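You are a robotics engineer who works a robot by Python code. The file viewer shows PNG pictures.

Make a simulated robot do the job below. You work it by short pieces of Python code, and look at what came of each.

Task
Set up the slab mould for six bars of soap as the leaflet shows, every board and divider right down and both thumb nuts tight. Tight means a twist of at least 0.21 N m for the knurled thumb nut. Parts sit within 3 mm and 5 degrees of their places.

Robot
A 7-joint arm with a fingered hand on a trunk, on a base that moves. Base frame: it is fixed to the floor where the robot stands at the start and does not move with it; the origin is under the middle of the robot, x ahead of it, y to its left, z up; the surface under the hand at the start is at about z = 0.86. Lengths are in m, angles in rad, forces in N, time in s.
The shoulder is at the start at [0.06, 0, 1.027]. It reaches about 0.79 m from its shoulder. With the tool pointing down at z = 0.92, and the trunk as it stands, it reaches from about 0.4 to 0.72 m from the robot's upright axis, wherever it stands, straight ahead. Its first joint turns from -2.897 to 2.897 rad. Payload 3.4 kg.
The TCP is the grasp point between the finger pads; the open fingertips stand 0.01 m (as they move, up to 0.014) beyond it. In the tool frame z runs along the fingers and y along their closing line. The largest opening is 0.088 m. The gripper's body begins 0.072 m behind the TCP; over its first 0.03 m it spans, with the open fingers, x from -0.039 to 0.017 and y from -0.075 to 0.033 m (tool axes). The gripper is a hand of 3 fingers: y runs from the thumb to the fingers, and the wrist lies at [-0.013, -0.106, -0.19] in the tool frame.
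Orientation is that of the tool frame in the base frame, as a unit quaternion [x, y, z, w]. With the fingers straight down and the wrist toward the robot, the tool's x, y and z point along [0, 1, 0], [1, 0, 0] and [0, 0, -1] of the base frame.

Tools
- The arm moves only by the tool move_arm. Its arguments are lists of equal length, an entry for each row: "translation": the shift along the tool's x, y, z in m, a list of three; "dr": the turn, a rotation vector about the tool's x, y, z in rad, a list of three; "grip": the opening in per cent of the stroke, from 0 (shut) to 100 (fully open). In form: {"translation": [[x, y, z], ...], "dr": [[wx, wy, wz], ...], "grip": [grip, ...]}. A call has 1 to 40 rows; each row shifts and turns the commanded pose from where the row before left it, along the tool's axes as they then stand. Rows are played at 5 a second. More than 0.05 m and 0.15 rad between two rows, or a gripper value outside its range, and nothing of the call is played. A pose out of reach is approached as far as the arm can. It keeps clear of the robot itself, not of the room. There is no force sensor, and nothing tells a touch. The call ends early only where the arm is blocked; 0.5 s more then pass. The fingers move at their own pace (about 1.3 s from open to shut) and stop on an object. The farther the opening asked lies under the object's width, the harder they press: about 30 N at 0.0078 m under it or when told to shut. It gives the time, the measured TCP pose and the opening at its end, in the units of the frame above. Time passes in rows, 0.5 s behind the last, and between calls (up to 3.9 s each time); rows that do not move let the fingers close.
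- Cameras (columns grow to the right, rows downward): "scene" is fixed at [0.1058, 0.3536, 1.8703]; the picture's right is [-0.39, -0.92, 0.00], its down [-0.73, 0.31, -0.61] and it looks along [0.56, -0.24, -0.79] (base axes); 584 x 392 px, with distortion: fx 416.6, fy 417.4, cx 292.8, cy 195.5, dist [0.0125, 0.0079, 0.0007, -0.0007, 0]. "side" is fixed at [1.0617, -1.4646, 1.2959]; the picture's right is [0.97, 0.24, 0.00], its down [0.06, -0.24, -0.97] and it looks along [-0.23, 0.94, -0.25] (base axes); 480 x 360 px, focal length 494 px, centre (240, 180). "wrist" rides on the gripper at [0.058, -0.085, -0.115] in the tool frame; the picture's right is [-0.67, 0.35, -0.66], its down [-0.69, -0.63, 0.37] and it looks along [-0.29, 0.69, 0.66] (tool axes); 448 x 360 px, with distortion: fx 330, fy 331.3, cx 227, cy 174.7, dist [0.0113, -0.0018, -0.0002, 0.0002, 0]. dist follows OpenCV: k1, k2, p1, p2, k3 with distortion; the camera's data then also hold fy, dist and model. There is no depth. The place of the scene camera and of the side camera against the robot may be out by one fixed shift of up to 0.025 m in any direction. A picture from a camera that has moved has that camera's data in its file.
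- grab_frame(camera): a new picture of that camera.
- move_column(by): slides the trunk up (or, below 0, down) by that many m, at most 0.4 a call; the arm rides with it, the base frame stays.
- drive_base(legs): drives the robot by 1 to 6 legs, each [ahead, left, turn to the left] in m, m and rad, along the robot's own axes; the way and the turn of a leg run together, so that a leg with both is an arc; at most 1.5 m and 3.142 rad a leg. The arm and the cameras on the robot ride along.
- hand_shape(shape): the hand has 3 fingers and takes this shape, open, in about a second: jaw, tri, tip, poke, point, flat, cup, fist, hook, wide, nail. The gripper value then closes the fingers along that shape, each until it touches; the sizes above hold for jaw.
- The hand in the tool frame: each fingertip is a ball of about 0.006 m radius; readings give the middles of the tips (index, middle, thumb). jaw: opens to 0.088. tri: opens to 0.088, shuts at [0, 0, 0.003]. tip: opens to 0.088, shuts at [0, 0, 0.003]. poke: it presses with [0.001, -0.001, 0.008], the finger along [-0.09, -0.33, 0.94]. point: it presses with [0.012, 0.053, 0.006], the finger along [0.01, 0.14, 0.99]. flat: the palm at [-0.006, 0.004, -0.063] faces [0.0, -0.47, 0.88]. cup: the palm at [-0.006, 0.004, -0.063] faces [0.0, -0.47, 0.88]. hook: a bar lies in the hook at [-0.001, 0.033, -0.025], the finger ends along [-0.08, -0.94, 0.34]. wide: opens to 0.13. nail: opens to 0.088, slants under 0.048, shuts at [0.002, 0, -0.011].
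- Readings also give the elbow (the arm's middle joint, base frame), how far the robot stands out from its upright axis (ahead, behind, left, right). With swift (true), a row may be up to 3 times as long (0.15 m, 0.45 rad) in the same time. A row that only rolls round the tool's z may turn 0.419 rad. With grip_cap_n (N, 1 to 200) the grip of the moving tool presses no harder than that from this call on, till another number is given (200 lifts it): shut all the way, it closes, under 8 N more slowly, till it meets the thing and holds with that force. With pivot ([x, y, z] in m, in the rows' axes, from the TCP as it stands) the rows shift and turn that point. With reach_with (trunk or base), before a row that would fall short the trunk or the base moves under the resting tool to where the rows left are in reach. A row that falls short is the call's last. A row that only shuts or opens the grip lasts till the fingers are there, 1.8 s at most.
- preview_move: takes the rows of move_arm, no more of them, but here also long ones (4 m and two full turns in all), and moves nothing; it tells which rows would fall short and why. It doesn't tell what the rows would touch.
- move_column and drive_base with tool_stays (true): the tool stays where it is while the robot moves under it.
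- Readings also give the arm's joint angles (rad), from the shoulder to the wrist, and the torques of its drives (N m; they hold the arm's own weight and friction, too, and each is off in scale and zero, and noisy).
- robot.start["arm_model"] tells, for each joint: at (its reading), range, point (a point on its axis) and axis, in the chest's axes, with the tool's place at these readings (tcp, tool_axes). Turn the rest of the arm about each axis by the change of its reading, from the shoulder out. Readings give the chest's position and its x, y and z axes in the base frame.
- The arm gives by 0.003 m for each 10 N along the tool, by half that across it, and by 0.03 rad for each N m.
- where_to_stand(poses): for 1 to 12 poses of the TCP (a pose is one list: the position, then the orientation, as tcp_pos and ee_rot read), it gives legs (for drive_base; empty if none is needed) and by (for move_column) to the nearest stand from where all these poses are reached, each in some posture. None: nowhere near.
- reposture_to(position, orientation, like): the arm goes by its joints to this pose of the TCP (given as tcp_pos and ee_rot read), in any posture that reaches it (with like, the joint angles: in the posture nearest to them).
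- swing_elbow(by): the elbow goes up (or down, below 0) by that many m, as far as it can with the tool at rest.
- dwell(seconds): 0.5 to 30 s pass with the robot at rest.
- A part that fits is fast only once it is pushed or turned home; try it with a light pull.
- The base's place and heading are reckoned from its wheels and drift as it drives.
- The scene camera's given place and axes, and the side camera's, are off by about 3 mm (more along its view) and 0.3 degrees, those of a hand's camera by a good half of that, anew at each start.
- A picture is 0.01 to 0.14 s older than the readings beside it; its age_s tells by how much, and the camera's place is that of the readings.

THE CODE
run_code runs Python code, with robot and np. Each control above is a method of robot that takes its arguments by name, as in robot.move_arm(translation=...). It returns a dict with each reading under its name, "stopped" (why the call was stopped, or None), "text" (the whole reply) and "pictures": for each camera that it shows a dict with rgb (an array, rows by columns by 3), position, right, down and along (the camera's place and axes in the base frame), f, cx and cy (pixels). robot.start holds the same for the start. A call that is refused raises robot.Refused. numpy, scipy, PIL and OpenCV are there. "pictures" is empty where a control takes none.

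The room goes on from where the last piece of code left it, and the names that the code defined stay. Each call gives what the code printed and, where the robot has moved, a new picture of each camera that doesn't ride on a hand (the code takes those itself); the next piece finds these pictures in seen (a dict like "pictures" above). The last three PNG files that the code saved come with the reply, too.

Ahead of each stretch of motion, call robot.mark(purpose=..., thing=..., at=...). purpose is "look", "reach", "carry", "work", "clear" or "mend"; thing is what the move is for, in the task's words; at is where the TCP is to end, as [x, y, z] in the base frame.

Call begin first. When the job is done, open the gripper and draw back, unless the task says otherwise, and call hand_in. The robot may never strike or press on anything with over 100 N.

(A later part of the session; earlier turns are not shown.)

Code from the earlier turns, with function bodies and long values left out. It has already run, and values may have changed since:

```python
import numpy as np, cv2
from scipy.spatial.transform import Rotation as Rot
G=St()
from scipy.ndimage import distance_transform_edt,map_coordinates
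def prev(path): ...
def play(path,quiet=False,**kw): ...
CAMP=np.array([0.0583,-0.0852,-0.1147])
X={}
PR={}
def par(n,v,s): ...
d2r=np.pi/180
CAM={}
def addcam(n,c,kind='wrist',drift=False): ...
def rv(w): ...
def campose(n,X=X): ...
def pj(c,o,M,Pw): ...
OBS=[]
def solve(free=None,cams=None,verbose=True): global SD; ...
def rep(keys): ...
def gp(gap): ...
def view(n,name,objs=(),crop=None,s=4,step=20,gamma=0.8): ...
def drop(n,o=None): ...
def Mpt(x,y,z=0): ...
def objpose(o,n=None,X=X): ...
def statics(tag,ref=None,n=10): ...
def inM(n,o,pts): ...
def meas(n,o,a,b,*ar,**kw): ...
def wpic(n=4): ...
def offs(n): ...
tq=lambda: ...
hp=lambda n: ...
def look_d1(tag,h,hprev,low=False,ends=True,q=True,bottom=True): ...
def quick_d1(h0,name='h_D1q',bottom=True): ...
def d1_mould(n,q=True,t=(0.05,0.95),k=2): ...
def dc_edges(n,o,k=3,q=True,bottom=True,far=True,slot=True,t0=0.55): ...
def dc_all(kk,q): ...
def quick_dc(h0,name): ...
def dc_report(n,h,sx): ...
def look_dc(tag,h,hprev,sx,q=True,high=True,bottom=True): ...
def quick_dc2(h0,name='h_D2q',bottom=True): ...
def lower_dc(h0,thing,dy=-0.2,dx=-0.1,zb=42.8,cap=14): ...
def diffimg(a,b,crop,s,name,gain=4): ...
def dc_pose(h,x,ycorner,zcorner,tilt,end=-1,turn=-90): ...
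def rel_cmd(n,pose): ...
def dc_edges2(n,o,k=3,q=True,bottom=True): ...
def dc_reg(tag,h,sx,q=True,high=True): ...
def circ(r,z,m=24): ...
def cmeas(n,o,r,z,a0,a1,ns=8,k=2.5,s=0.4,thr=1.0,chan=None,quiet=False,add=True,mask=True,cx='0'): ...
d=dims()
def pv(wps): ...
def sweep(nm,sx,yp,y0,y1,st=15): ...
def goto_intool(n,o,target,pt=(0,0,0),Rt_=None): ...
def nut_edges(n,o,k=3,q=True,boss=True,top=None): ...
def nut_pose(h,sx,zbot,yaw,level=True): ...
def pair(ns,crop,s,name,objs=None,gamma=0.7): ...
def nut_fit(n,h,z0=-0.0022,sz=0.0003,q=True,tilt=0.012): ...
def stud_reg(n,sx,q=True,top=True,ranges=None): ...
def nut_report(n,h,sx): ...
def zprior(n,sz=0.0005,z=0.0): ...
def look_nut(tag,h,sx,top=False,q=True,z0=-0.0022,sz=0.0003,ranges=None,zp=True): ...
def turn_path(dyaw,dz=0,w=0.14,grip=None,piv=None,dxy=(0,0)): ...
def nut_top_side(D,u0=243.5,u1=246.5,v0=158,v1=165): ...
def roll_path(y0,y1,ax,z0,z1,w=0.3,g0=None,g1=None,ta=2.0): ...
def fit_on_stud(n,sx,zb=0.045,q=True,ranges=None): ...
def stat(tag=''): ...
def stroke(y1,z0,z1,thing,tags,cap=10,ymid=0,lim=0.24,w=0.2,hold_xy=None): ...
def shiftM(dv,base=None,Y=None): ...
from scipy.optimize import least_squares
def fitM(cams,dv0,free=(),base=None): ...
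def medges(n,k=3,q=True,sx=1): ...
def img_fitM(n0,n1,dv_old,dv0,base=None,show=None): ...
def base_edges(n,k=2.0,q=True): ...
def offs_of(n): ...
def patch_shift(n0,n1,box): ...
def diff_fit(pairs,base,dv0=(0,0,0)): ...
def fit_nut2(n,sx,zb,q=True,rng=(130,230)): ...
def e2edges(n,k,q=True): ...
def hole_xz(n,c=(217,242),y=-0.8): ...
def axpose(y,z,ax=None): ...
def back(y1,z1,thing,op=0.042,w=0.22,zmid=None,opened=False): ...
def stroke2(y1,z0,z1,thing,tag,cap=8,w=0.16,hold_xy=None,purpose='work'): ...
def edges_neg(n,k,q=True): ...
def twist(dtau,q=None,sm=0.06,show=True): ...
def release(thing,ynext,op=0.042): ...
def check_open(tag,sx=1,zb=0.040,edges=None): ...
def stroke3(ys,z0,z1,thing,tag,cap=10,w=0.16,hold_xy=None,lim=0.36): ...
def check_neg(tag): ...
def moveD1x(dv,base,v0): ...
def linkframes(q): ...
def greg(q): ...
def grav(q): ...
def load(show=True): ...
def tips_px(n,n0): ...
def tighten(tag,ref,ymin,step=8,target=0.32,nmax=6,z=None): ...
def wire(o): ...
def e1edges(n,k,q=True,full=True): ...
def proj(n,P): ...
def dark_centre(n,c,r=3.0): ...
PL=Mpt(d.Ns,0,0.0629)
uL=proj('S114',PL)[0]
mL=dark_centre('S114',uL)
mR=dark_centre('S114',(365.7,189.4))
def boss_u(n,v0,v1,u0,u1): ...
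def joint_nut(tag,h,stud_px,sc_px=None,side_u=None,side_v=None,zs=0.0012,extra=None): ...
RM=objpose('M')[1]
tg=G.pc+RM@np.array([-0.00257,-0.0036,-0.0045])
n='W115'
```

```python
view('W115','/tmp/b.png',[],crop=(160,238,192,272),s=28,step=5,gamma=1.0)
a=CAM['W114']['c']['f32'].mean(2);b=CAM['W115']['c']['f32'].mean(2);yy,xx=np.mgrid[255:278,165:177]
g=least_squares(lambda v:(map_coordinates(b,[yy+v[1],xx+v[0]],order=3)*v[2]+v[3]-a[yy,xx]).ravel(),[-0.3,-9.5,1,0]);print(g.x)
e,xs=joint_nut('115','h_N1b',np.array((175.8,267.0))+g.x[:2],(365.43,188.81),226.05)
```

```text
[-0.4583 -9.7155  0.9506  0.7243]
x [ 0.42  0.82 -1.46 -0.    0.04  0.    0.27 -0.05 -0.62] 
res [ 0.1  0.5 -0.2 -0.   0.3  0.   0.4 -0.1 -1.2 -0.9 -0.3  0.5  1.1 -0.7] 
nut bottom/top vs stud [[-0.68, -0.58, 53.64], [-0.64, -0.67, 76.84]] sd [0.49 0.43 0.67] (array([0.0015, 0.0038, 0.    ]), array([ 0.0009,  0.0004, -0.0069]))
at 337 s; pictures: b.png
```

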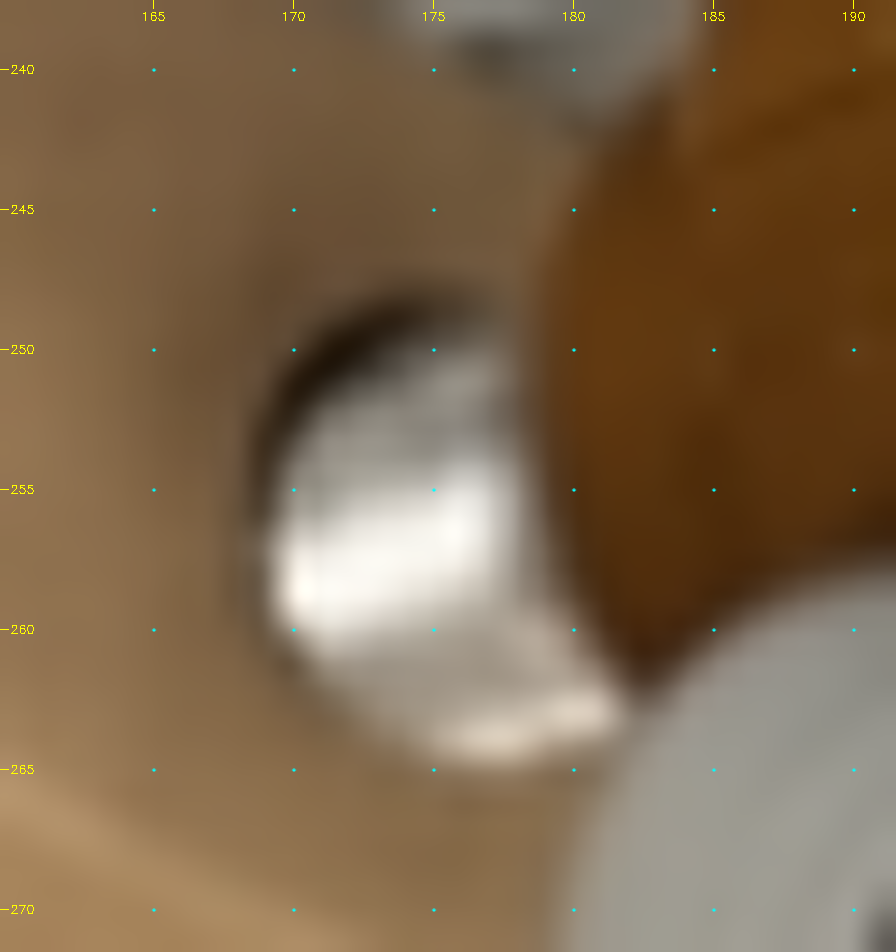

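```python
t0=tq()
tg=G.pc+RM@np.array([0.0001,0.0004,-0.0048])
robot.mark(purpose='carry',thing='second thumb nut',at=(tg+[0,0,-0.005]).tolist())
play([(G.pc+(tg-G.pc)*f,G.Rc,0) for f in(0.3,0.7,1.0)],quiet=True);stat();w=load()
n='W116';addcam(n,wpic(6));print(hole_xz(n))
if w[2]<2.5 and abs(hole_xz(n)[1][0]-221)<0.8:
    tg=G.pc+RM@np.array([0.0003,0.0,-0.0047])
    play([(G.pc+(tg-G.pc)*f,G.Rc,0) for f in(0.3,0.6,0.85,1.0)],quiet=True);stat();w=load()
    n='W117';addcam(n,wpic(8));print(hole_xz(n))
statics(n[1:],n)
nut_fit(n,'h_N1c',z0=-0.0023,sz=0.0005,q=False);rep(['h_N1c'])
PR['p_'+n]=(X['p_W115'].copy(),np.array([0.0008]*3+[0.1*d2r]*3))
sp=dark_centre('S'+n[1:],proj('S'+n[1:],objpose('h_N1c',n)[0])[0]);print('scene',sp)
view(n,'/tmp/a.png',[],crop=(120,180,250,300),s=8,step=10,gamma=0.7)
pair(['D115','D'+n[1:]],(212,160,242,190),24,'/tmp/c.png',objs=[[],[]])
```

```text
yaw 81.6 (cmd 82.0) axis [ 700.8 -131.1] z 954.2 cmd 951.6 gap 0.0233 tau [-0.04, -12.6, 2.52, -4.19, 0.6, 0.13, 0.06]
F [-0.   0.2  0.6] M [-0.03 -0.02] twist -0.017 ± 0.053 chi [-1.3 -0.8 -0.2  0.  -0.7 -0.   0.2 -0.5 -0.3]
(array([-3.9, -2.5]), array([222.6, 245.2]))
W116 h_N1c Rh 0 [-0.1, -0.1, 0.3, -0.0, -0.0, -0.2, -0.1, -0.0, 0.2, 0.0, -0.2, -0.1]
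W116 h_N1c Rb -Hn [0.7, 0.3, 0.3, -0.0, 0.1]
h_N1c [-3.89, -0.58, -2.48, 0.13, 0.68, -0.0] ± [0.23, 0.3, 0.4, 0.51, 0.54, 0.06]
scene [365.4578 189.3835]
at 338 s; pictures: scene, side, a.png, c.png
```

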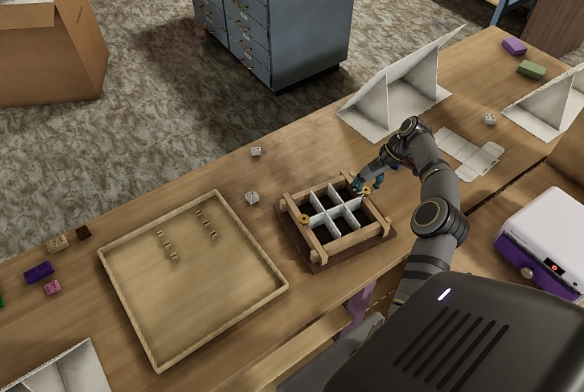

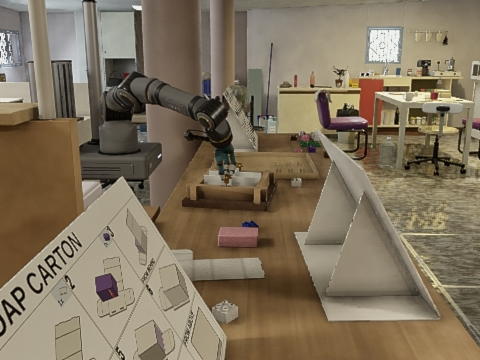

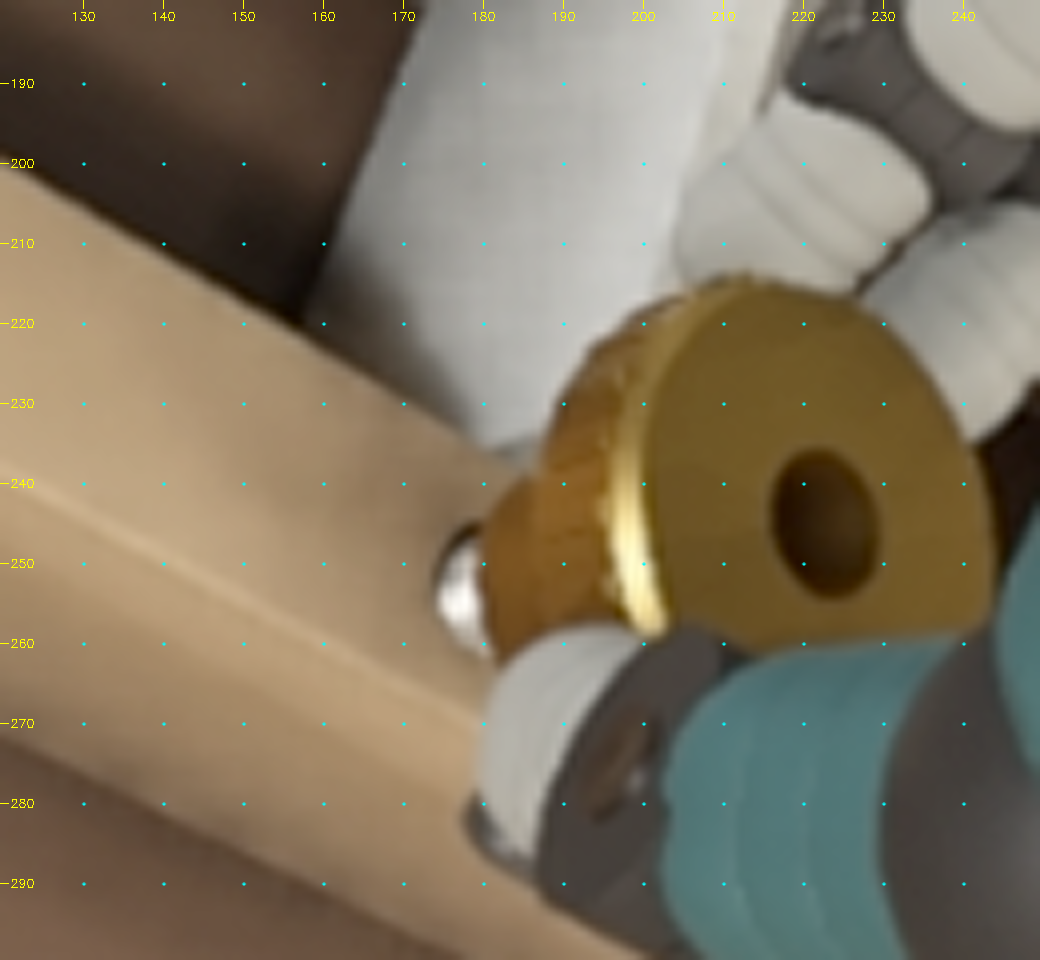

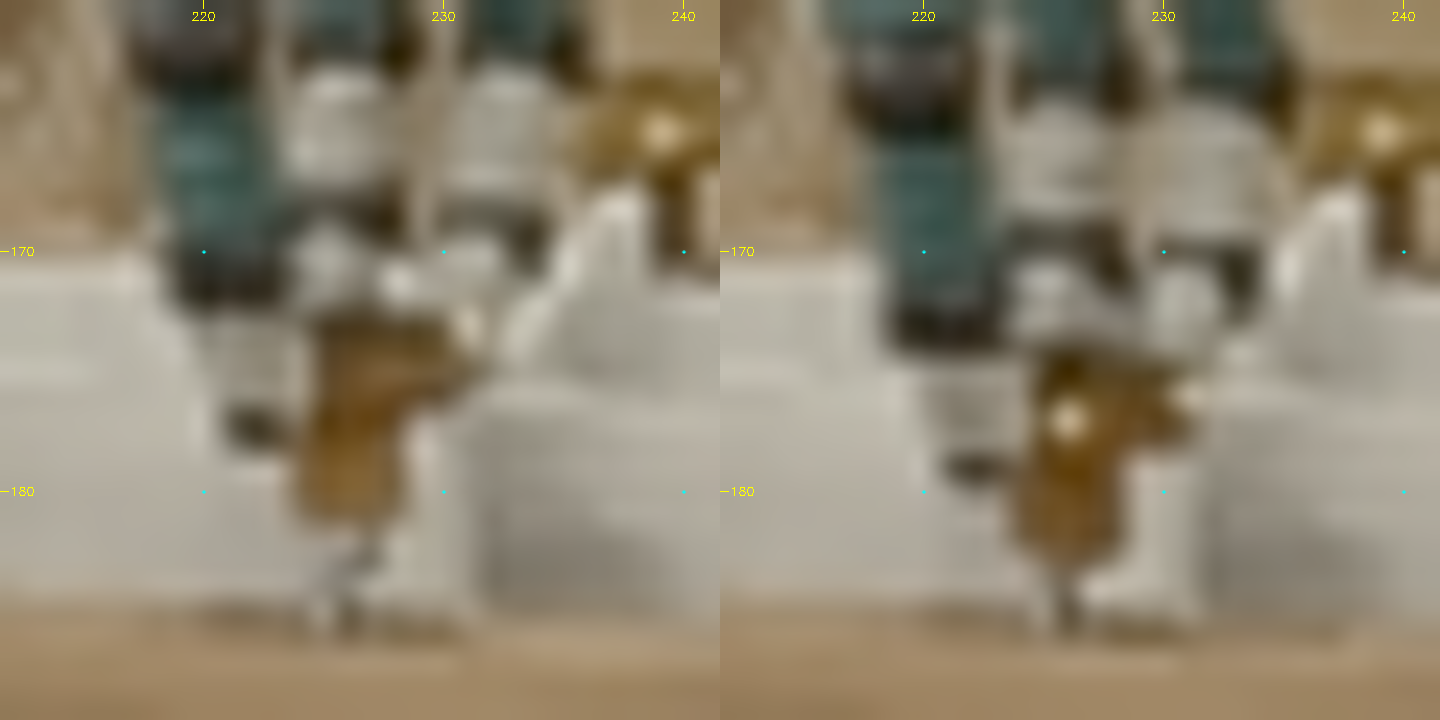

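```python
n='W116'
def nut_fit_full(n,h,z0=-0.0022,sz=0.0005,tilt=0.06,q=True):
    par(h,[-0.003,-0.0003,z0,0,0,0],[0.002,0.002,sz,tilt,tilt,0.001])
    for kk in (6,3,2):
        drop(n,h);kw=dict(k=kk,quiet=q or kk>2,mask=False);cmeas(n,h,'Rh','0',0,330,12,s=0.2,**kw)
        if kk<6:
            cmeas(n,h,'Rb','-Hn',-40,12,7,s=0.4,chan=[0.3,0.3,-1],thr=0.5,**{**kw,'k':2})
            cmeas(n,h,'Rn-Cc*0.5','-Tn+Cc*0.5',-75,-25,5,s=0.6,**{**kw,'k':2})
        solve([h],[n],False)
    rep([h])
nut_fit_full('W115','h_N1b',q=False);nut_fit_full('W116','h_N1c',q=False)
def stud_shift(n0,n1,box,v0):
    a=CAM[n0]['c']['f32'].mean(2);b=CAM[n1]['c']['f32'].mean(2);yy,xx=np.mgrid[box[1]:box[3],box[0]:box[2]]
    g=least_squares(lambda v:(map_coordinates(b,[yy+v[1],xx+v[0]],order=3)*v[2]+v[3]-a[yy,xx]).ravel(),[*v0,1,0]);print(g.x,np.std(g.fun));return g.x[:2]
sh=stud_shift('W114','W116',(165,255,174,274),(4.5,-13))
print(boss_u('D116',180.5,181.5,222,231))
e,xs=joint_nut('116','h_N1c',np.array((175.8,267.0))+sh,sp,np.mean(boss_u('D116',180.5,181.5,222,231)))
pair(['W115','W116'],(160,200,260,280),8,'/tmp/a.png',objs=[['h_N1b'],['h_N1c']])
```

```text
W115 h_N1b Rh 0 [-0.0, -0.0, 0.0, -0.0, -0.0, 0.2, 0.0, -0.0, -0.0, -0.1, 0.1, -0.1]
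W115 h_N1b Rb -Hn [-0.3, -0.2, 0.1, 0.1, 0.3, 0.0, -0.1]
W115 h_N1b Rn-Cc*0.5 -Tn+Cc*0.5 [1.6, 0.6, 0.4, 0.2, 2.0]
h_N1b [-2.49, -0.25, -2.66, 0.1, -0.1, -0.0] ± [0.19, 0.26, 0.36, 0.58, 0.54, 0.06]
W116 h_N1c Rh 0 [-0.0, -0.1, 0.1, 0.0, 0.1, -0.0, 0.0, -0.1, 0.0, 0.0, -0.0, 0.0]
W116 h_N1c Rb -Hn [-0.4, -0.1, 0.1, 0.2, -0.0, 0.1, -0.1]
W116 h_N1c Rn-Cc*0.5 -Tn+Cc*0.5 [1.2, 1.0, 0.5, 0.3]
h_N1c [-3.89, -0.58, -2.49, -1.15, 2.46, -0.0] ± [0.2, 0.26, 0.35, 0.62, 0.53, 0.06]
[  4.675  -12.8466   0.947    5.752 ] 7.456290934112192
(np.float64(223.6), np.float64(228.3))
x [ 0.43  1.47 -2.01 -0.01  0.03  0.    0.4   0.07 -0.58] 
res [ 0.1  1.  -0.7 -0.   0.2  0.   0.7  0.1 -1.2 -0.8 -0.2  0.8  0.8 -0.2] 
nut bottom/top vs stud [[-1.57, -0.75, 49.49], [-2.21, -1.59, 72.67]] sd [0.49 0.43 0.66] (array([0.0017, 0.0031, 0.0005]), array([-0.0007, -0.0015, -0.0073]))
at 338 s; pictures: a.png
```

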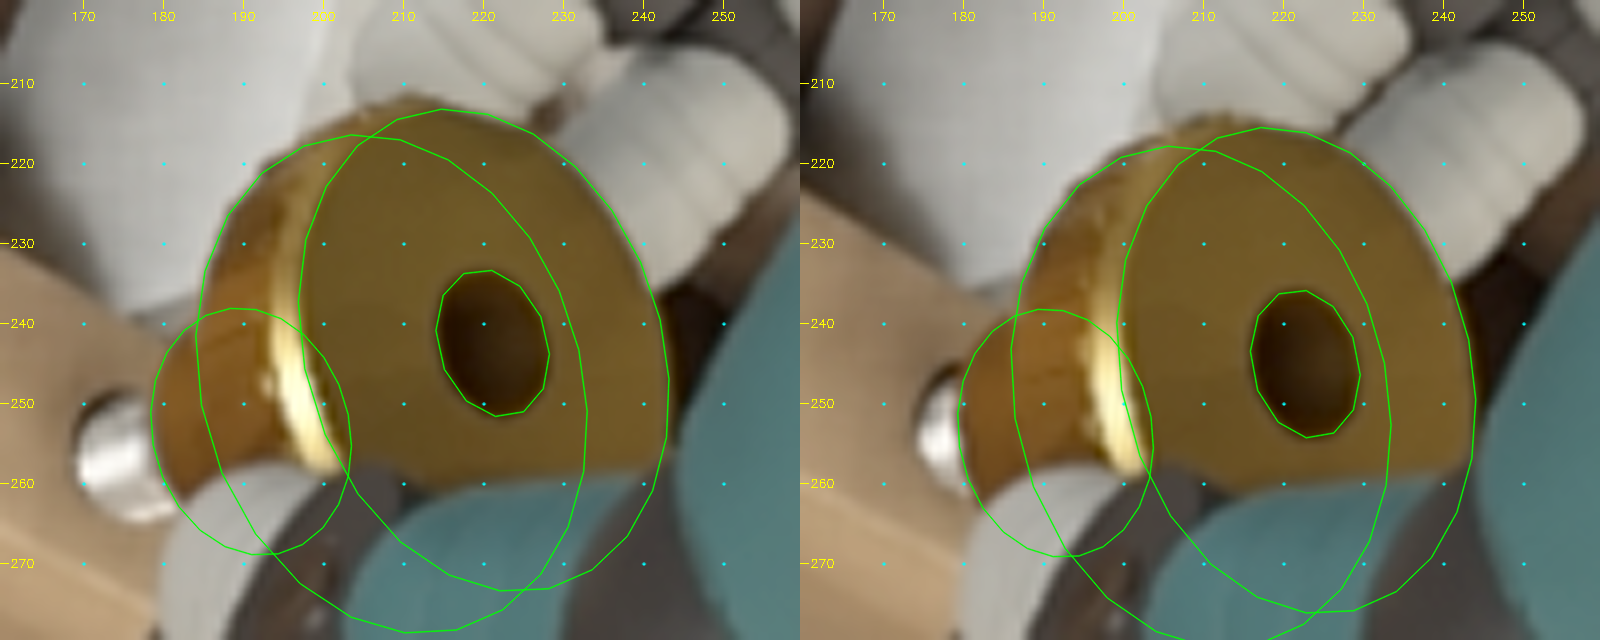

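```python
n='W116';h='h_N1c'
po,Ro=objpose(h,n);bot=po-Ro[:,2]*d.Hn
Rfix=Rot.align_vectors([[0,0,1.]],[Ro[:,2]])[0].as_matrix();print(np.degrees(Rot.from_matrix(Rfix).as_rotvec()))
bt=np.array(X[h][:3])+rv(X[h][3:6])@[0,0,d.Hn]
Rn_=Rfix@G.Rc
b_cmd=G.pc+G.Rc@bt+RM@np.array([0.0013,0.0007,0.0])
pth=[]
for f,dz in((0.4,0.0003),(0.8,0.0003),(1.0,-0.0003),(1.0,-0.0013),(1.0,-0.0022)):
    Rf=Rot.from_rotvec(Rot.from_matrix(Rfix).as_rotvec()*f).as_matrix()@G.Rc
    b=G.pc+G.Rc@bt+RM@np.array([0.0013,0.0007,0.0])*f+[0,0,dz];pth.append((b-Rf@bt,Rf,0))
robot.mark(purpose='carry',thing='second thumb nut',at=pth[-1][0].tolist())
play(pth,quiet=True);stat();w=load()
n='W117';addcam(n,wpic(8));statics('117',n);print(hole_xz(n))
nut_fit_full(n,'h_N1d',q=False)
sp=dark_centre('S117',proj('S117',objpose('h_N1d',n)[0])[0]);print('scene',sp,boss_u('D117',181,182,222,231))
X['p_'+n]=X['p_W116'].copy()
pair(['W116','W117'],(150,200,260,280),7,'/tmp/a.png',objs=[['Ms'],['h_N1d','Ms']])
pair(['D116','D117'],(212,160,242,190),24,'/tmp/c.png',objs=[[],[]])
```

```text
[-1.4571 -2.1784  0.    ]
 yaw 81.5 (cmd 82.0) axis [ 700.8 -127.5] z 952.4 cmd 949.2 gap 0.0233 tau [-0.5, -12.19, 2.86, -4.31, 0.58, 0.11, 0.09]
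F [-0.1  0.4  0.6] M [-0.01 -0.  ] twist -0.001 ± 0.053 chi [-0.2 -0.7 -0.2  0.5 -0.2 -0.2  0.1 -0.2 -0. ]
(array([-3.9, -2.5]), array([222.6, 245.3]))
W117 h_N1d Rh 0 [-0.1, -0.1, 0.1, 0.0, 0.0, -0.0, -0.0, -0.1, 0.1, -0.1, -0.0, 0.0]
W117 h_N1d Rb -Hn [0.3, -0.4, 0.3, 0.3, -0.1, -0.1, -0.1]
W117 h_N1d Rn-Cc*0.5 -Tn+Cc*0.5 [1.2, 0.9, 0.5, 0.1, 0.1]
h_N1d [-3.95, -0.56, -2.45, -1.3, 2.93, 0.0] ± [0.19, 0.26, 0.35, 0.61, 0.53, 0.06]
scene [364.652  189.9373] (np.float64(223.8), np.float64(228.7))
at 339 s; pictures: scene, side, a.png, c.png
```

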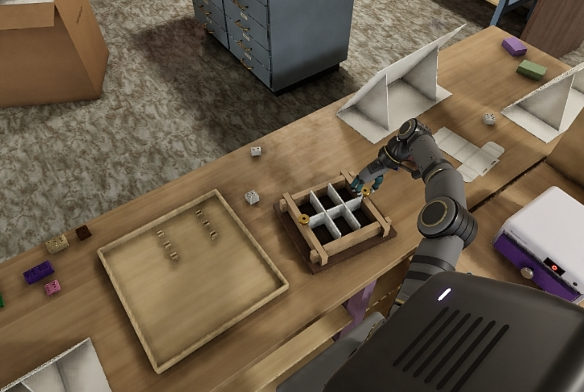

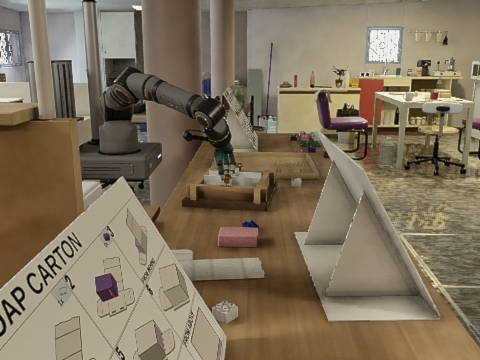

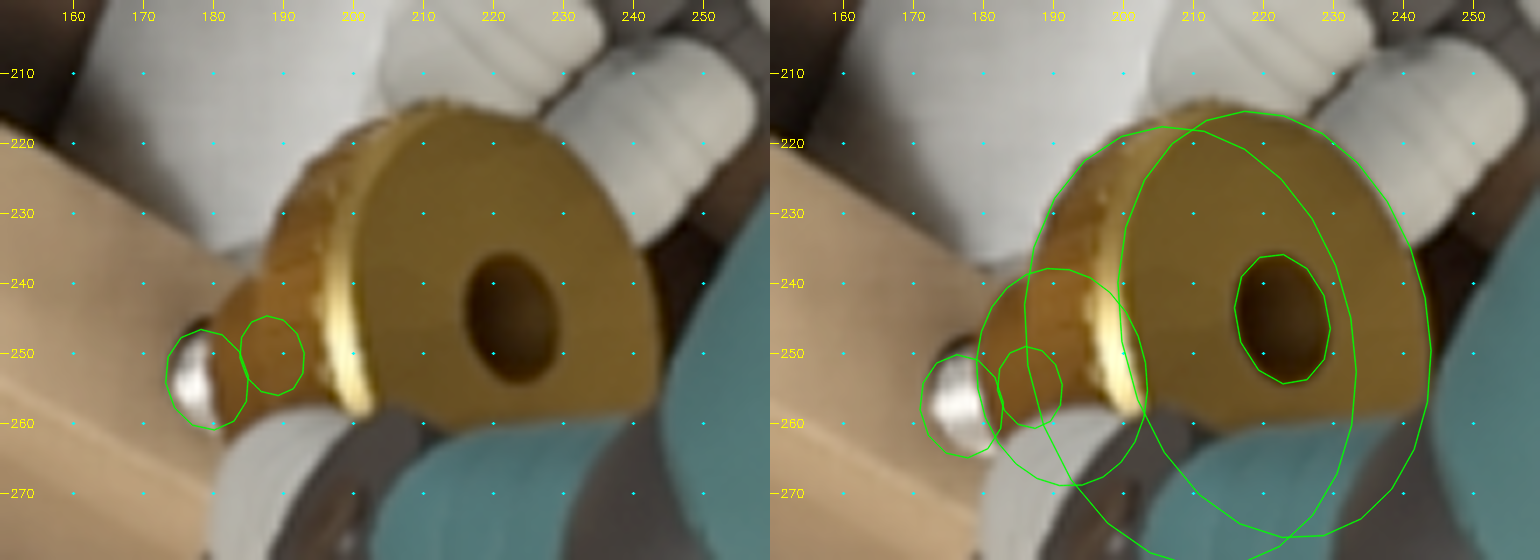

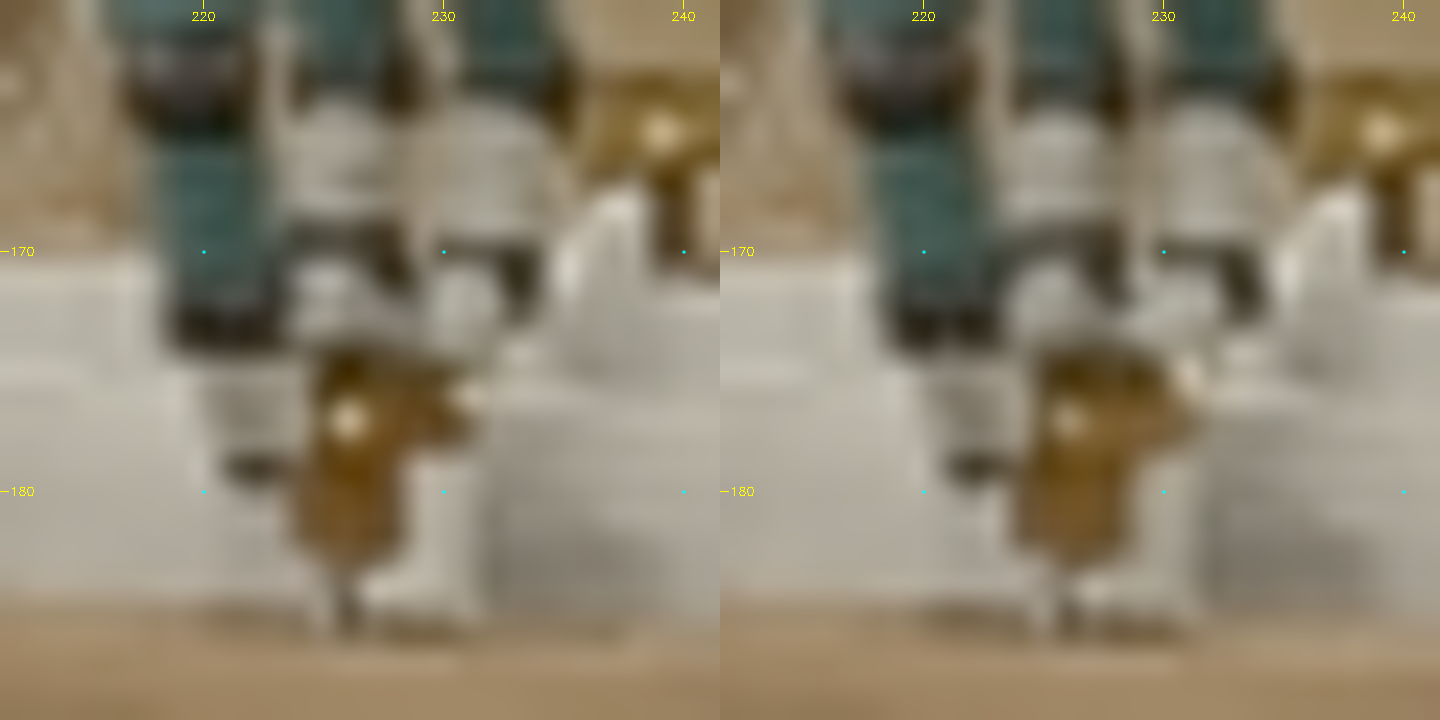

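```python
sh=stud_shift('W114','W117',(165,255,176,275),(2.5,-9.5))
e,xs=joint_nut('117','h_N1d',np.array((175.8,267.0))+sh,sp,226.25)
def boss_v(n,u0,u1,v0,v1):
    f=CAM[n]['c']['f32'];vs=np.arange(v0,v1,0.1);us=np.linspace(u0,u1,3)
    g=np.stack([map_coordinates(f[...,j],[np.repeat(vs[:,None],3,1),np.repeat(us[None],len(vs),0)],order=3).mean(1) for j in range(3)],1)
    s=(g[:,0]-g[:,2]);th=(s[:5].mean()+s[-5:].mean())/2;i=np.argmax(s<th);return round(vs[i],2)
for t,(a,b) in dict(D114=(224,226),D115=(225,227),D116=(225,227),D117=(225.2,227.2)).items(): print(t,boss_v(t,a,b,{'D114':177,'D115':179}.get(t,180.5),{'D114':182,'D115':184}.get(t,185)))
```

```text
[  2.9649 -10.2201   0.9494   4.1799] 7.688942059936272
x [ 0.4   0.7  -1.89 -0.    0.03 -0.    0.32  0.04 -0.6 ] 
res [ 0.1  0.5 -0.6 -0.   0.2 -0.   0.5  0.1 -1.2 -0.8 -0.2  0.6  1.  -0.4] 
nut bottom/top vs stud [[0.81, -1.12, 48.81], [0.65, -1.27, 72.01]] sd [0.5  0.42 0.67] (array([0.0029, 0.0041, 0.002 ]), array([ 0.0024, -0.0028, -0.0072]))
D114 179.4
D115 181.3
D116 182.7
D117 182.6
at 339 s; pictures: none, as the robot has not moved
```

```python
dl=RM@np.array([-0.0007,0.0010,0])
pth=[(G.pc+dl*f+[0,0,dz],G.Rc,0) for f,dz in((0.6,-0.0002),(1,-0.0008),(1,-0.002),(1,-0.0033),(1,-0.0043),(1,-0.005))]
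robot.mark(purpose='carry',thing='second thumb nut',at=pth[-1][0].tolist())
play(pth,quiet=True);stat();w=load()
n='W118';addcam(n,wpic(8));statics('118',n);print(hole_xz(n))
nut_fit_full(n,'h_N1e',q=False)
sp=dark_centre('S118',proj('S118',objpose('h_N1e',n)[0])[0]);print('scene',sp,boss_u('D118',181.5,182.5,222,231),boss_v('D118',225,227,181,186))
X['p_'+n]=X['p_W117'].copy()
pair(['W117','W118'],(150,200,260,280),7,'/tmp/a.png',objs=[[],['h_N1e','Ms']])
pair(['D117','D118'],(212,160,242,190),24,'/tmp/c.png',objs=[[],[]])
```

```text
yaw 81.6 (cmd 82.0) axis [ 698.8 -128.2] z 947.7 cmd 944.2 gap 0.0232 tau [0.27, -12.13, 2.26, -4.2, 0.16, -0.55, 0.02]
F [-1.9 -1.2  3.1] M [-0.   -0.01] twist 0.036 ± 0.053 chi [-0.9  0.4 -0.5 -1.1 -0.   0.3  0.1 -0.  -0.1]
(array([-4.1, -2.9]), array([223.4, 245.4]))
W118 h_N1e Rh 0 [-0.1, 0.0, 0.0, 0.1, 0.0, -0.2, 0.1, 0.1, 0.1, -0.1, -0.1, 0.0]
W118 h_N1e Rb -Hn [0.5, 0.4, 0.2, 0.1, -0.3, -0.1, 1.4]
W118 h_N1e Rn-Cc*0.5 -Tn+Cc*0.5 [1.4, 1.1, 0.5, 0.8, 0.0]
h_N1e [-4.43, -0.42, -2.69, -0.99, 1.76, -0.0] ± [0.2, 0.26, 0.35, 0.65, 0.54, 0.06]
scene [365.0782 191.1127] (np.float64(223.6), np.float64(228.3)) 183.8
at 341 s; pictures: scene, side, a.png, c.png
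```

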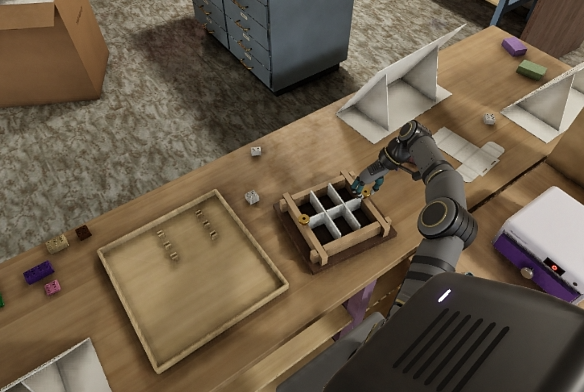

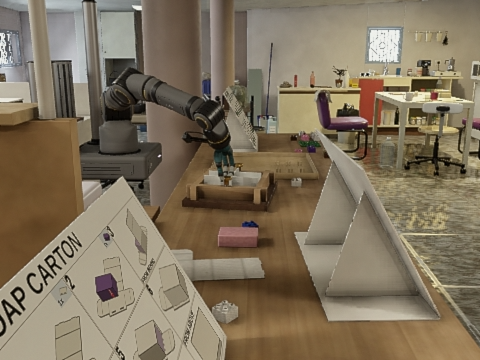

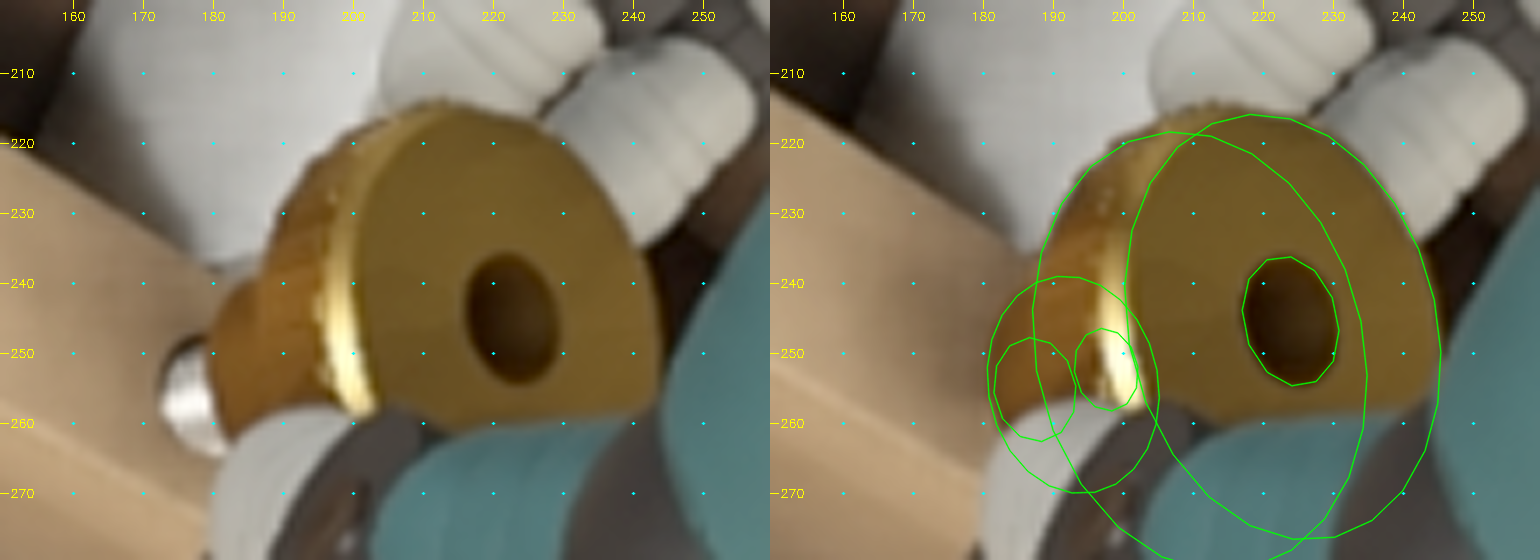

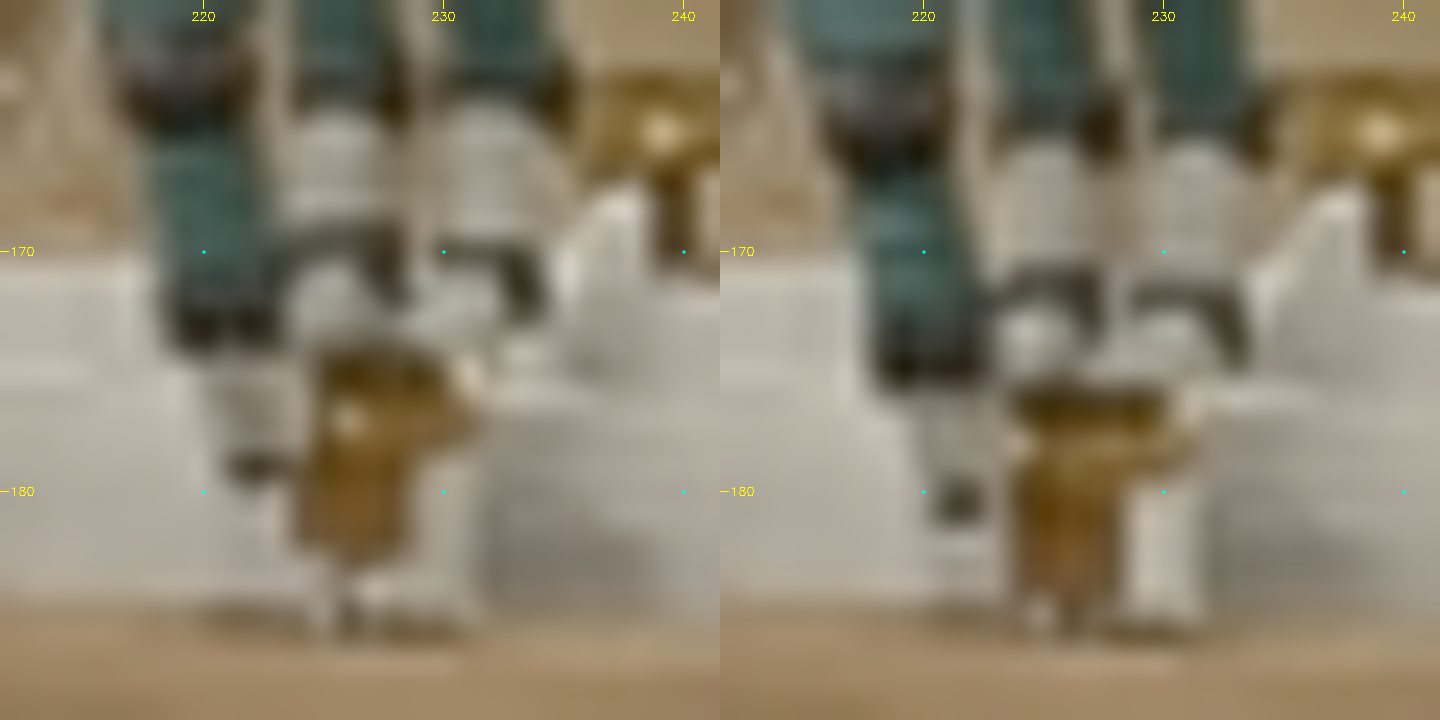

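```python
pv=np.array([-0.0039,-0.0003,0.010])
def look_grip(tag):
    n='W'+tag;addcam(n,wpic(4));xz,uv=hole_xz(n,c=(220,243));print('   gap',G.r['finger_gap'],'nut',xz,uv,end=' ');w=load();return xz,w
robot.mark(purpose='work',thing='second thumb nut: screw it down',at=(G.pc+[0.004,0,-0.001]).tolist())
play(turn_path(-72,dz=-0.5,w=0.13,piv=pv),quiet=True,grip_cap_n=7);stat();xz,w=look_grip('119')
statics('119','W119')
pair(['W118','W119'],(130,160,290,330),4,'/tmp/a.png')
pair(['D118','D119'],(212,160,242,190),24,'/tmp/c.png',objs=[[],[]])
```

```text
yaw 10.0 (cmd 10.0) axis [ 701.8 -123.5] z 947.4 cmd 943.7 gap 0.0233 tau [1.16, -9.88, -0.17, -5.17, -0.05, -0.73, 0.03]
   gap 0.0233 nut [-4.3 -3. ] [223.9 245.6] F [-3.5 -1.6  1.7] M [-0.   -0.02] twist 0.112 ± 0.057 chi [ 0.9  1.5  1.1 -1.1 -0.4  0.5  0.2 -0.1 -0.3]
at 343 s; pictures: scene, side, a.png, c.png
```

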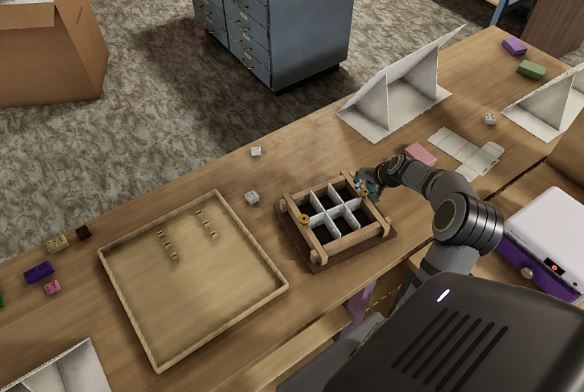

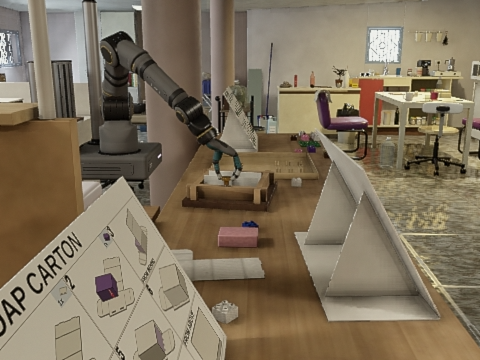

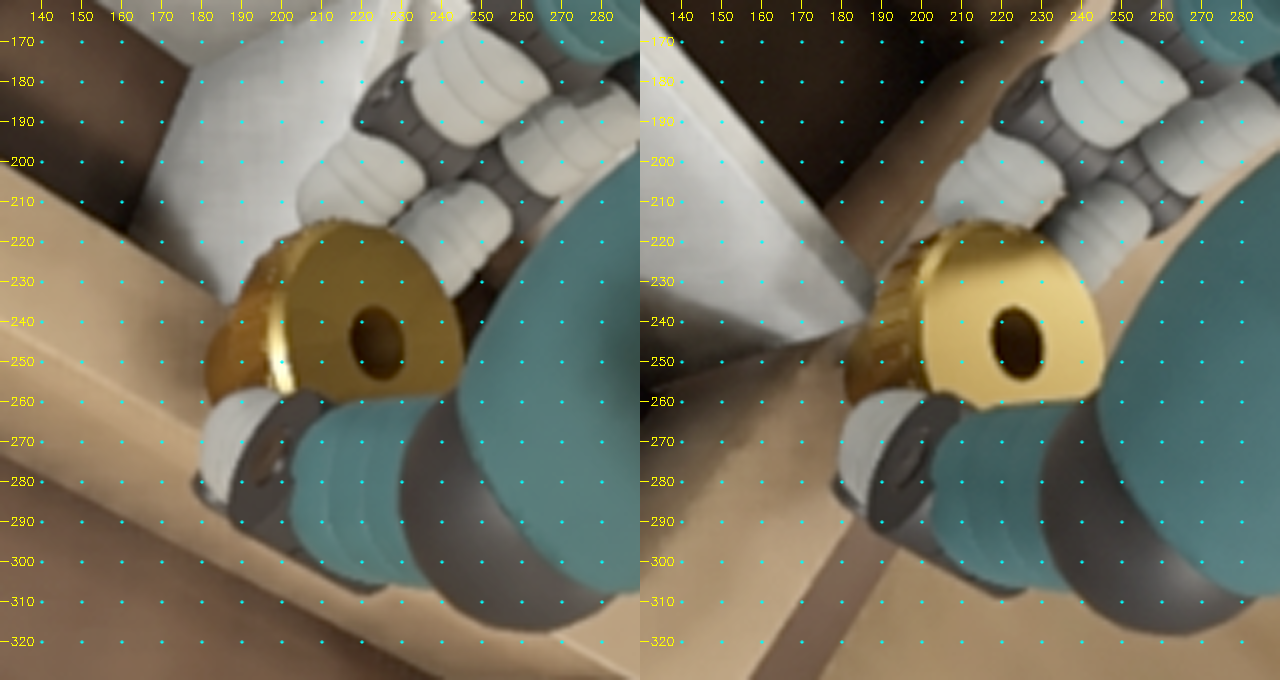

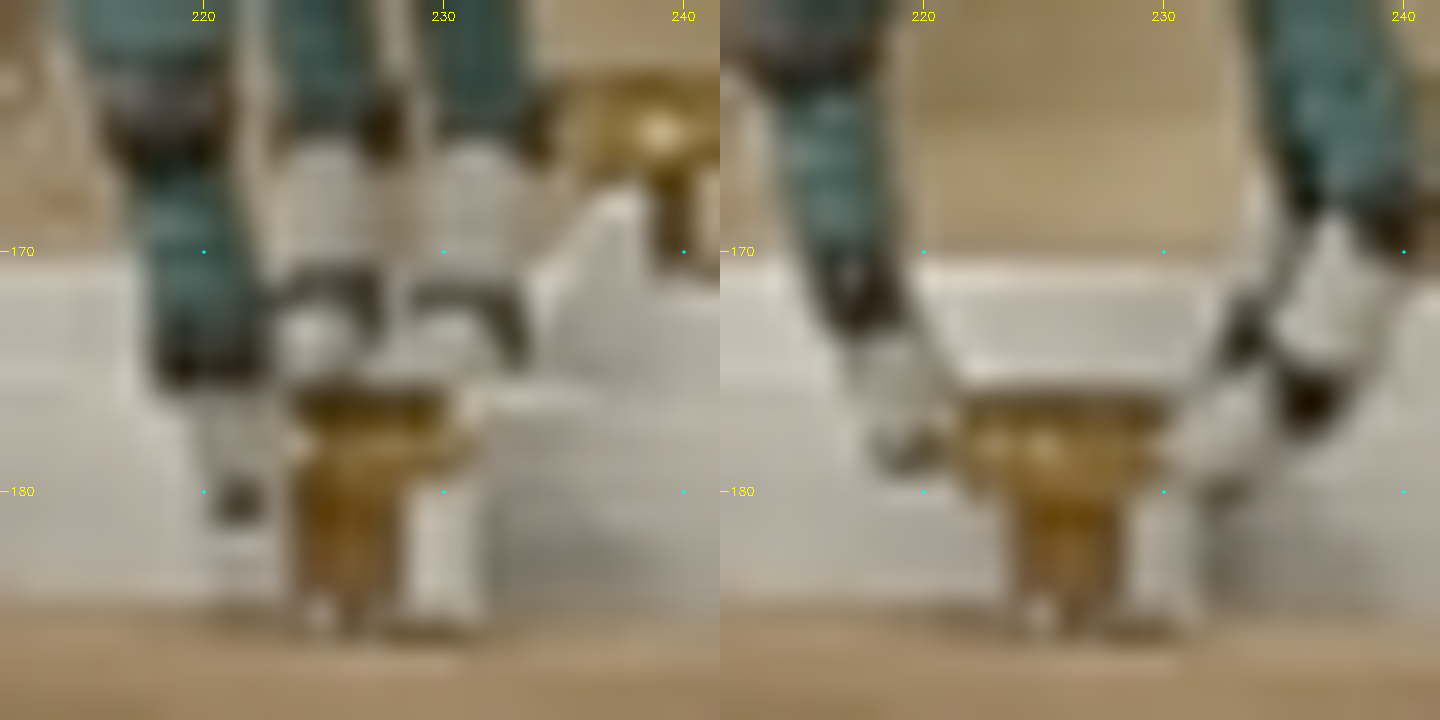

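```python
play(turn_path(-72,dz=-0.7,w=0.14,piv=pv),quiet=True);stat();xz,w=look_grip('120')
if xz[0]>-5.3 and np.linalg.norm(w[:2])<5:
    pth=turn_path(-72,dz=-0.6,w=0.14,piv=pv)
    if prev(pth): play(pth,quiet=True);stat();xz,w=look_grip('121')
n='W121' if 'W121' in CAM else 'W120';statics(n[1:],n);print(G.q)
pair(['W120',n],(130,160,290,330),4,'/tmp/a.png')
pair(['D119','D'+n[1:]],(212,160,242,190),24,'/tmp/c.png',objs=[[],[]])
```

```text
yaw -62.2 (cmd -62.0) axis [ 708.8 -125.8] z 947.4 cmd 943.0 gap 0.0233 tau [1.53, -7.94, -6.51, -3.85, -0.41, -0.17, 0.07]
   gap 0.0233 nut [-4.9 -1.3] [222.4 247.3] F [-3.2  2.8  0.5] M [ 0.   -0.01] twist 0.075 ± 0.057 chi [ 0.5 -1.2  0.7  0.8  0.  -0.4  0.   0.  -0.2]
11 rows: every row is in reach
fingertips at the last pose, as now bent (base frame): [[0.699, -0.147, 0.941], [0.687, -0.14, 0.942], [0.72, -0.12, 0.943]]
 yaw -134.0 (cmd -134.0) axis [ 707.9 -131.3] z 945.7 cmd 942.4 gap 0.0228 tau [1.27, -10.22, -4.16, -1.63, -0.55, 0.75, 0.07]
   gap 0.0228 nut [-5.4 -2.1] [224.2 247.5] F [-2.3  4.   3.4] M [-0.01 -0.  ] twist 0.042 ± 0.054 chi [-0.7 -0.4 -0.6  1.2  0.2 -0.3 -0.  -0.1 -0.1]
[ 0.049  1.26  -1.063  0.946  0.398  1.513  1.765]
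at 349 s; pictures: scene, side, a.png, c.png
```

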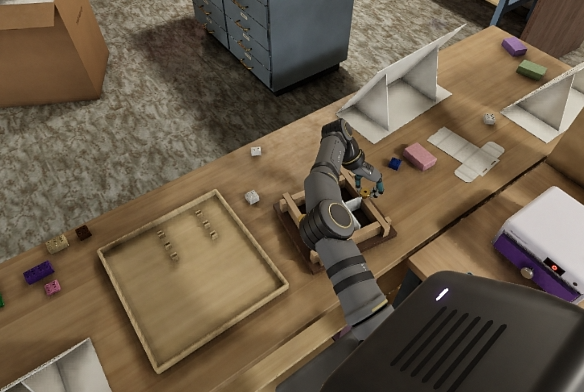

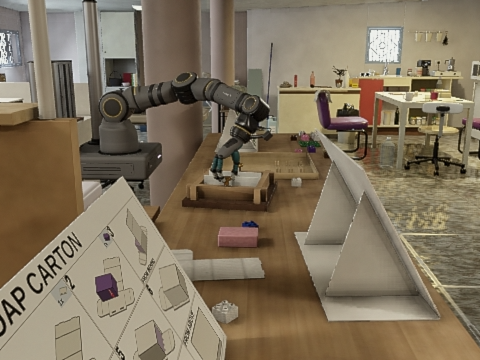

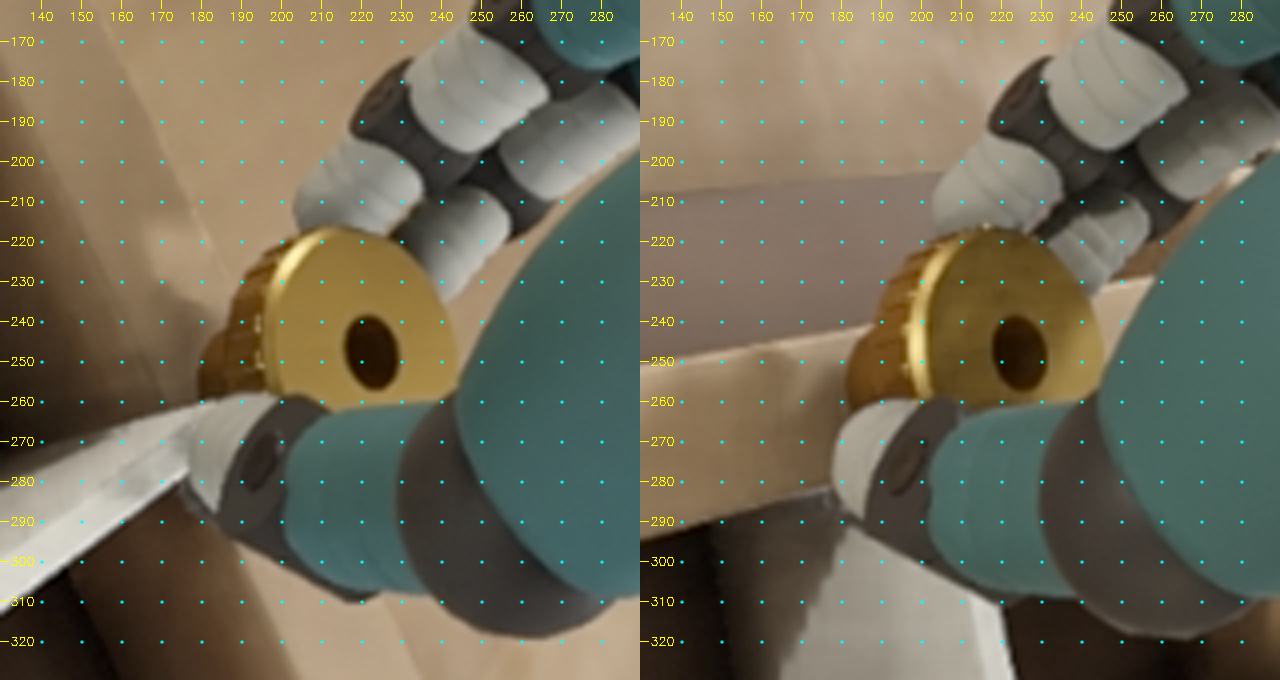

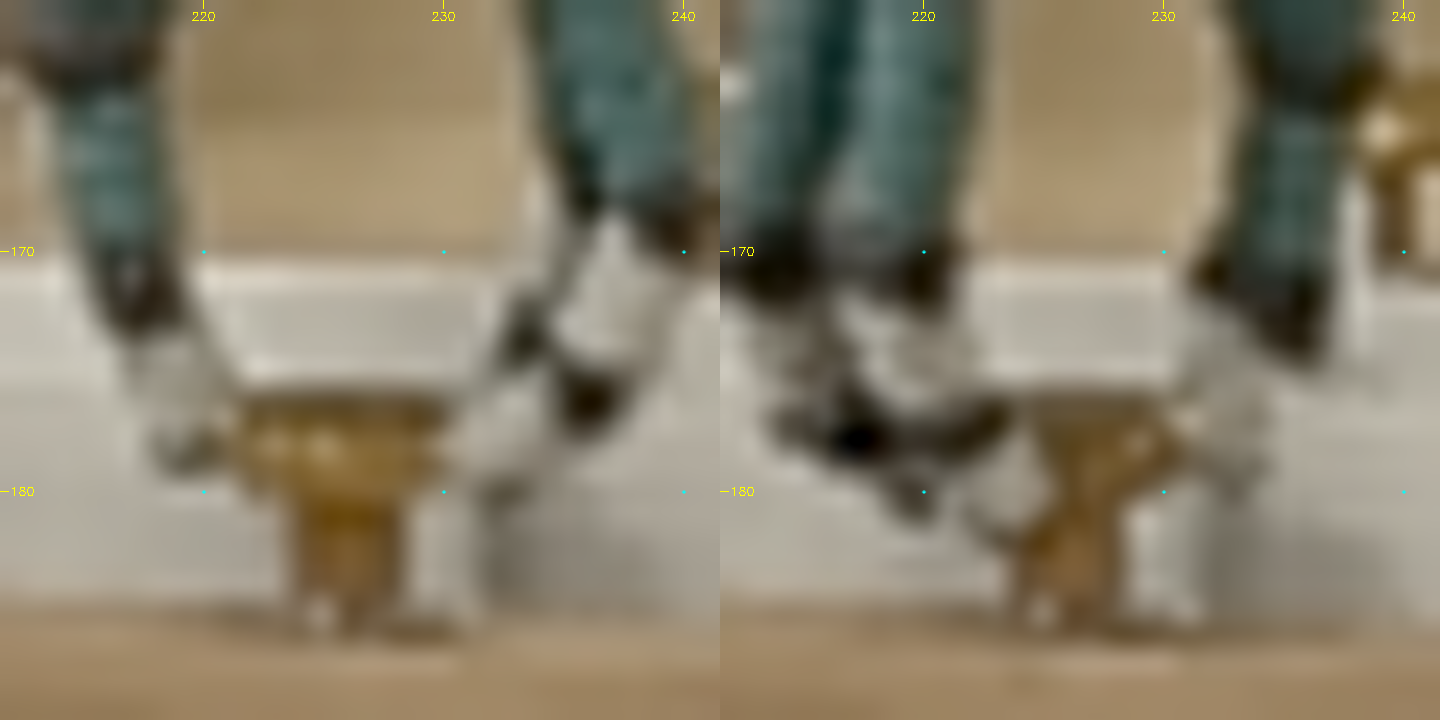

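```python
t1=tq()
robot.mark(purpose='work',thing='second thumb nut: open and roll the hand back for the next stroke',at=[0.7005,-0.130,0.9465])
play([(G.pc.copy(),G.Rc.copy(),gp(0.044))],quiet=True);stat('open');twist(t1-tq());load()
n='W122';addcam(n,wpic(8));statics('122',n)
def nut_top_side2(D,u0=225,u1=228,v0=173,v1=179.5):
    f=CAM[D]['c']['f32'];vs=np.arange(v0,v1,0.05);us=np.linspace(u0,u1,7)
    g=np.stack([map_coordinates(f[...,j],[np.repeat(vs[:,None],7,1),np.repeat(us[None],len(vs),0)],order=3).mean(1) for j in range(3)],1)
    s=g[:,2];s0=s[:20].mean();s1=s.min();i=np.argmax(s<(s0+s1)/2);return round(vs[i],2)
print([nut_top_side2(t) for t in('D119','D121','D122')])
X['p_'+n]=np.array([0.0005,0.0005,-0.0015,0,0,0])
view(n,'/tmp/a.png',['E1m','D1m','Ms','Am','M'],s=3,step=20,gamma=0.7)
view('D122','/tmp/c.png',[],crop=(212,160,242,190),s=24,step=10,gamma=0.7)
```

```text
open yaw -134.1 (cmd -134.0) axis [ 706.3 -132.3] z 945.5 cmd 942.4 gap 0.0428 tau [-0.05, -12.26, -4.92, -3.24, -0.36, 0.09, 0.09]
F [-2.3  3.2  3.1] M [-0.01 -0.  ] twist 0.058 ± 0.054 chi [-0.4 -0.2 -0.7  0.7  0.2 -0.2 -0.  -0.1 -0. ]
F [0.1 0.9 0.3] M [-0. -0.] twist -0.018 ± 0.054 chi [-0.2 -0.3  0.1  0.4 -0.  -0.1  0.  -0.  -0. ]
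[np.float64(175.65), np.float64(175.7), np.float64(175.65)]
at 350 s; pictures: scene, side, a.png, c.png
```

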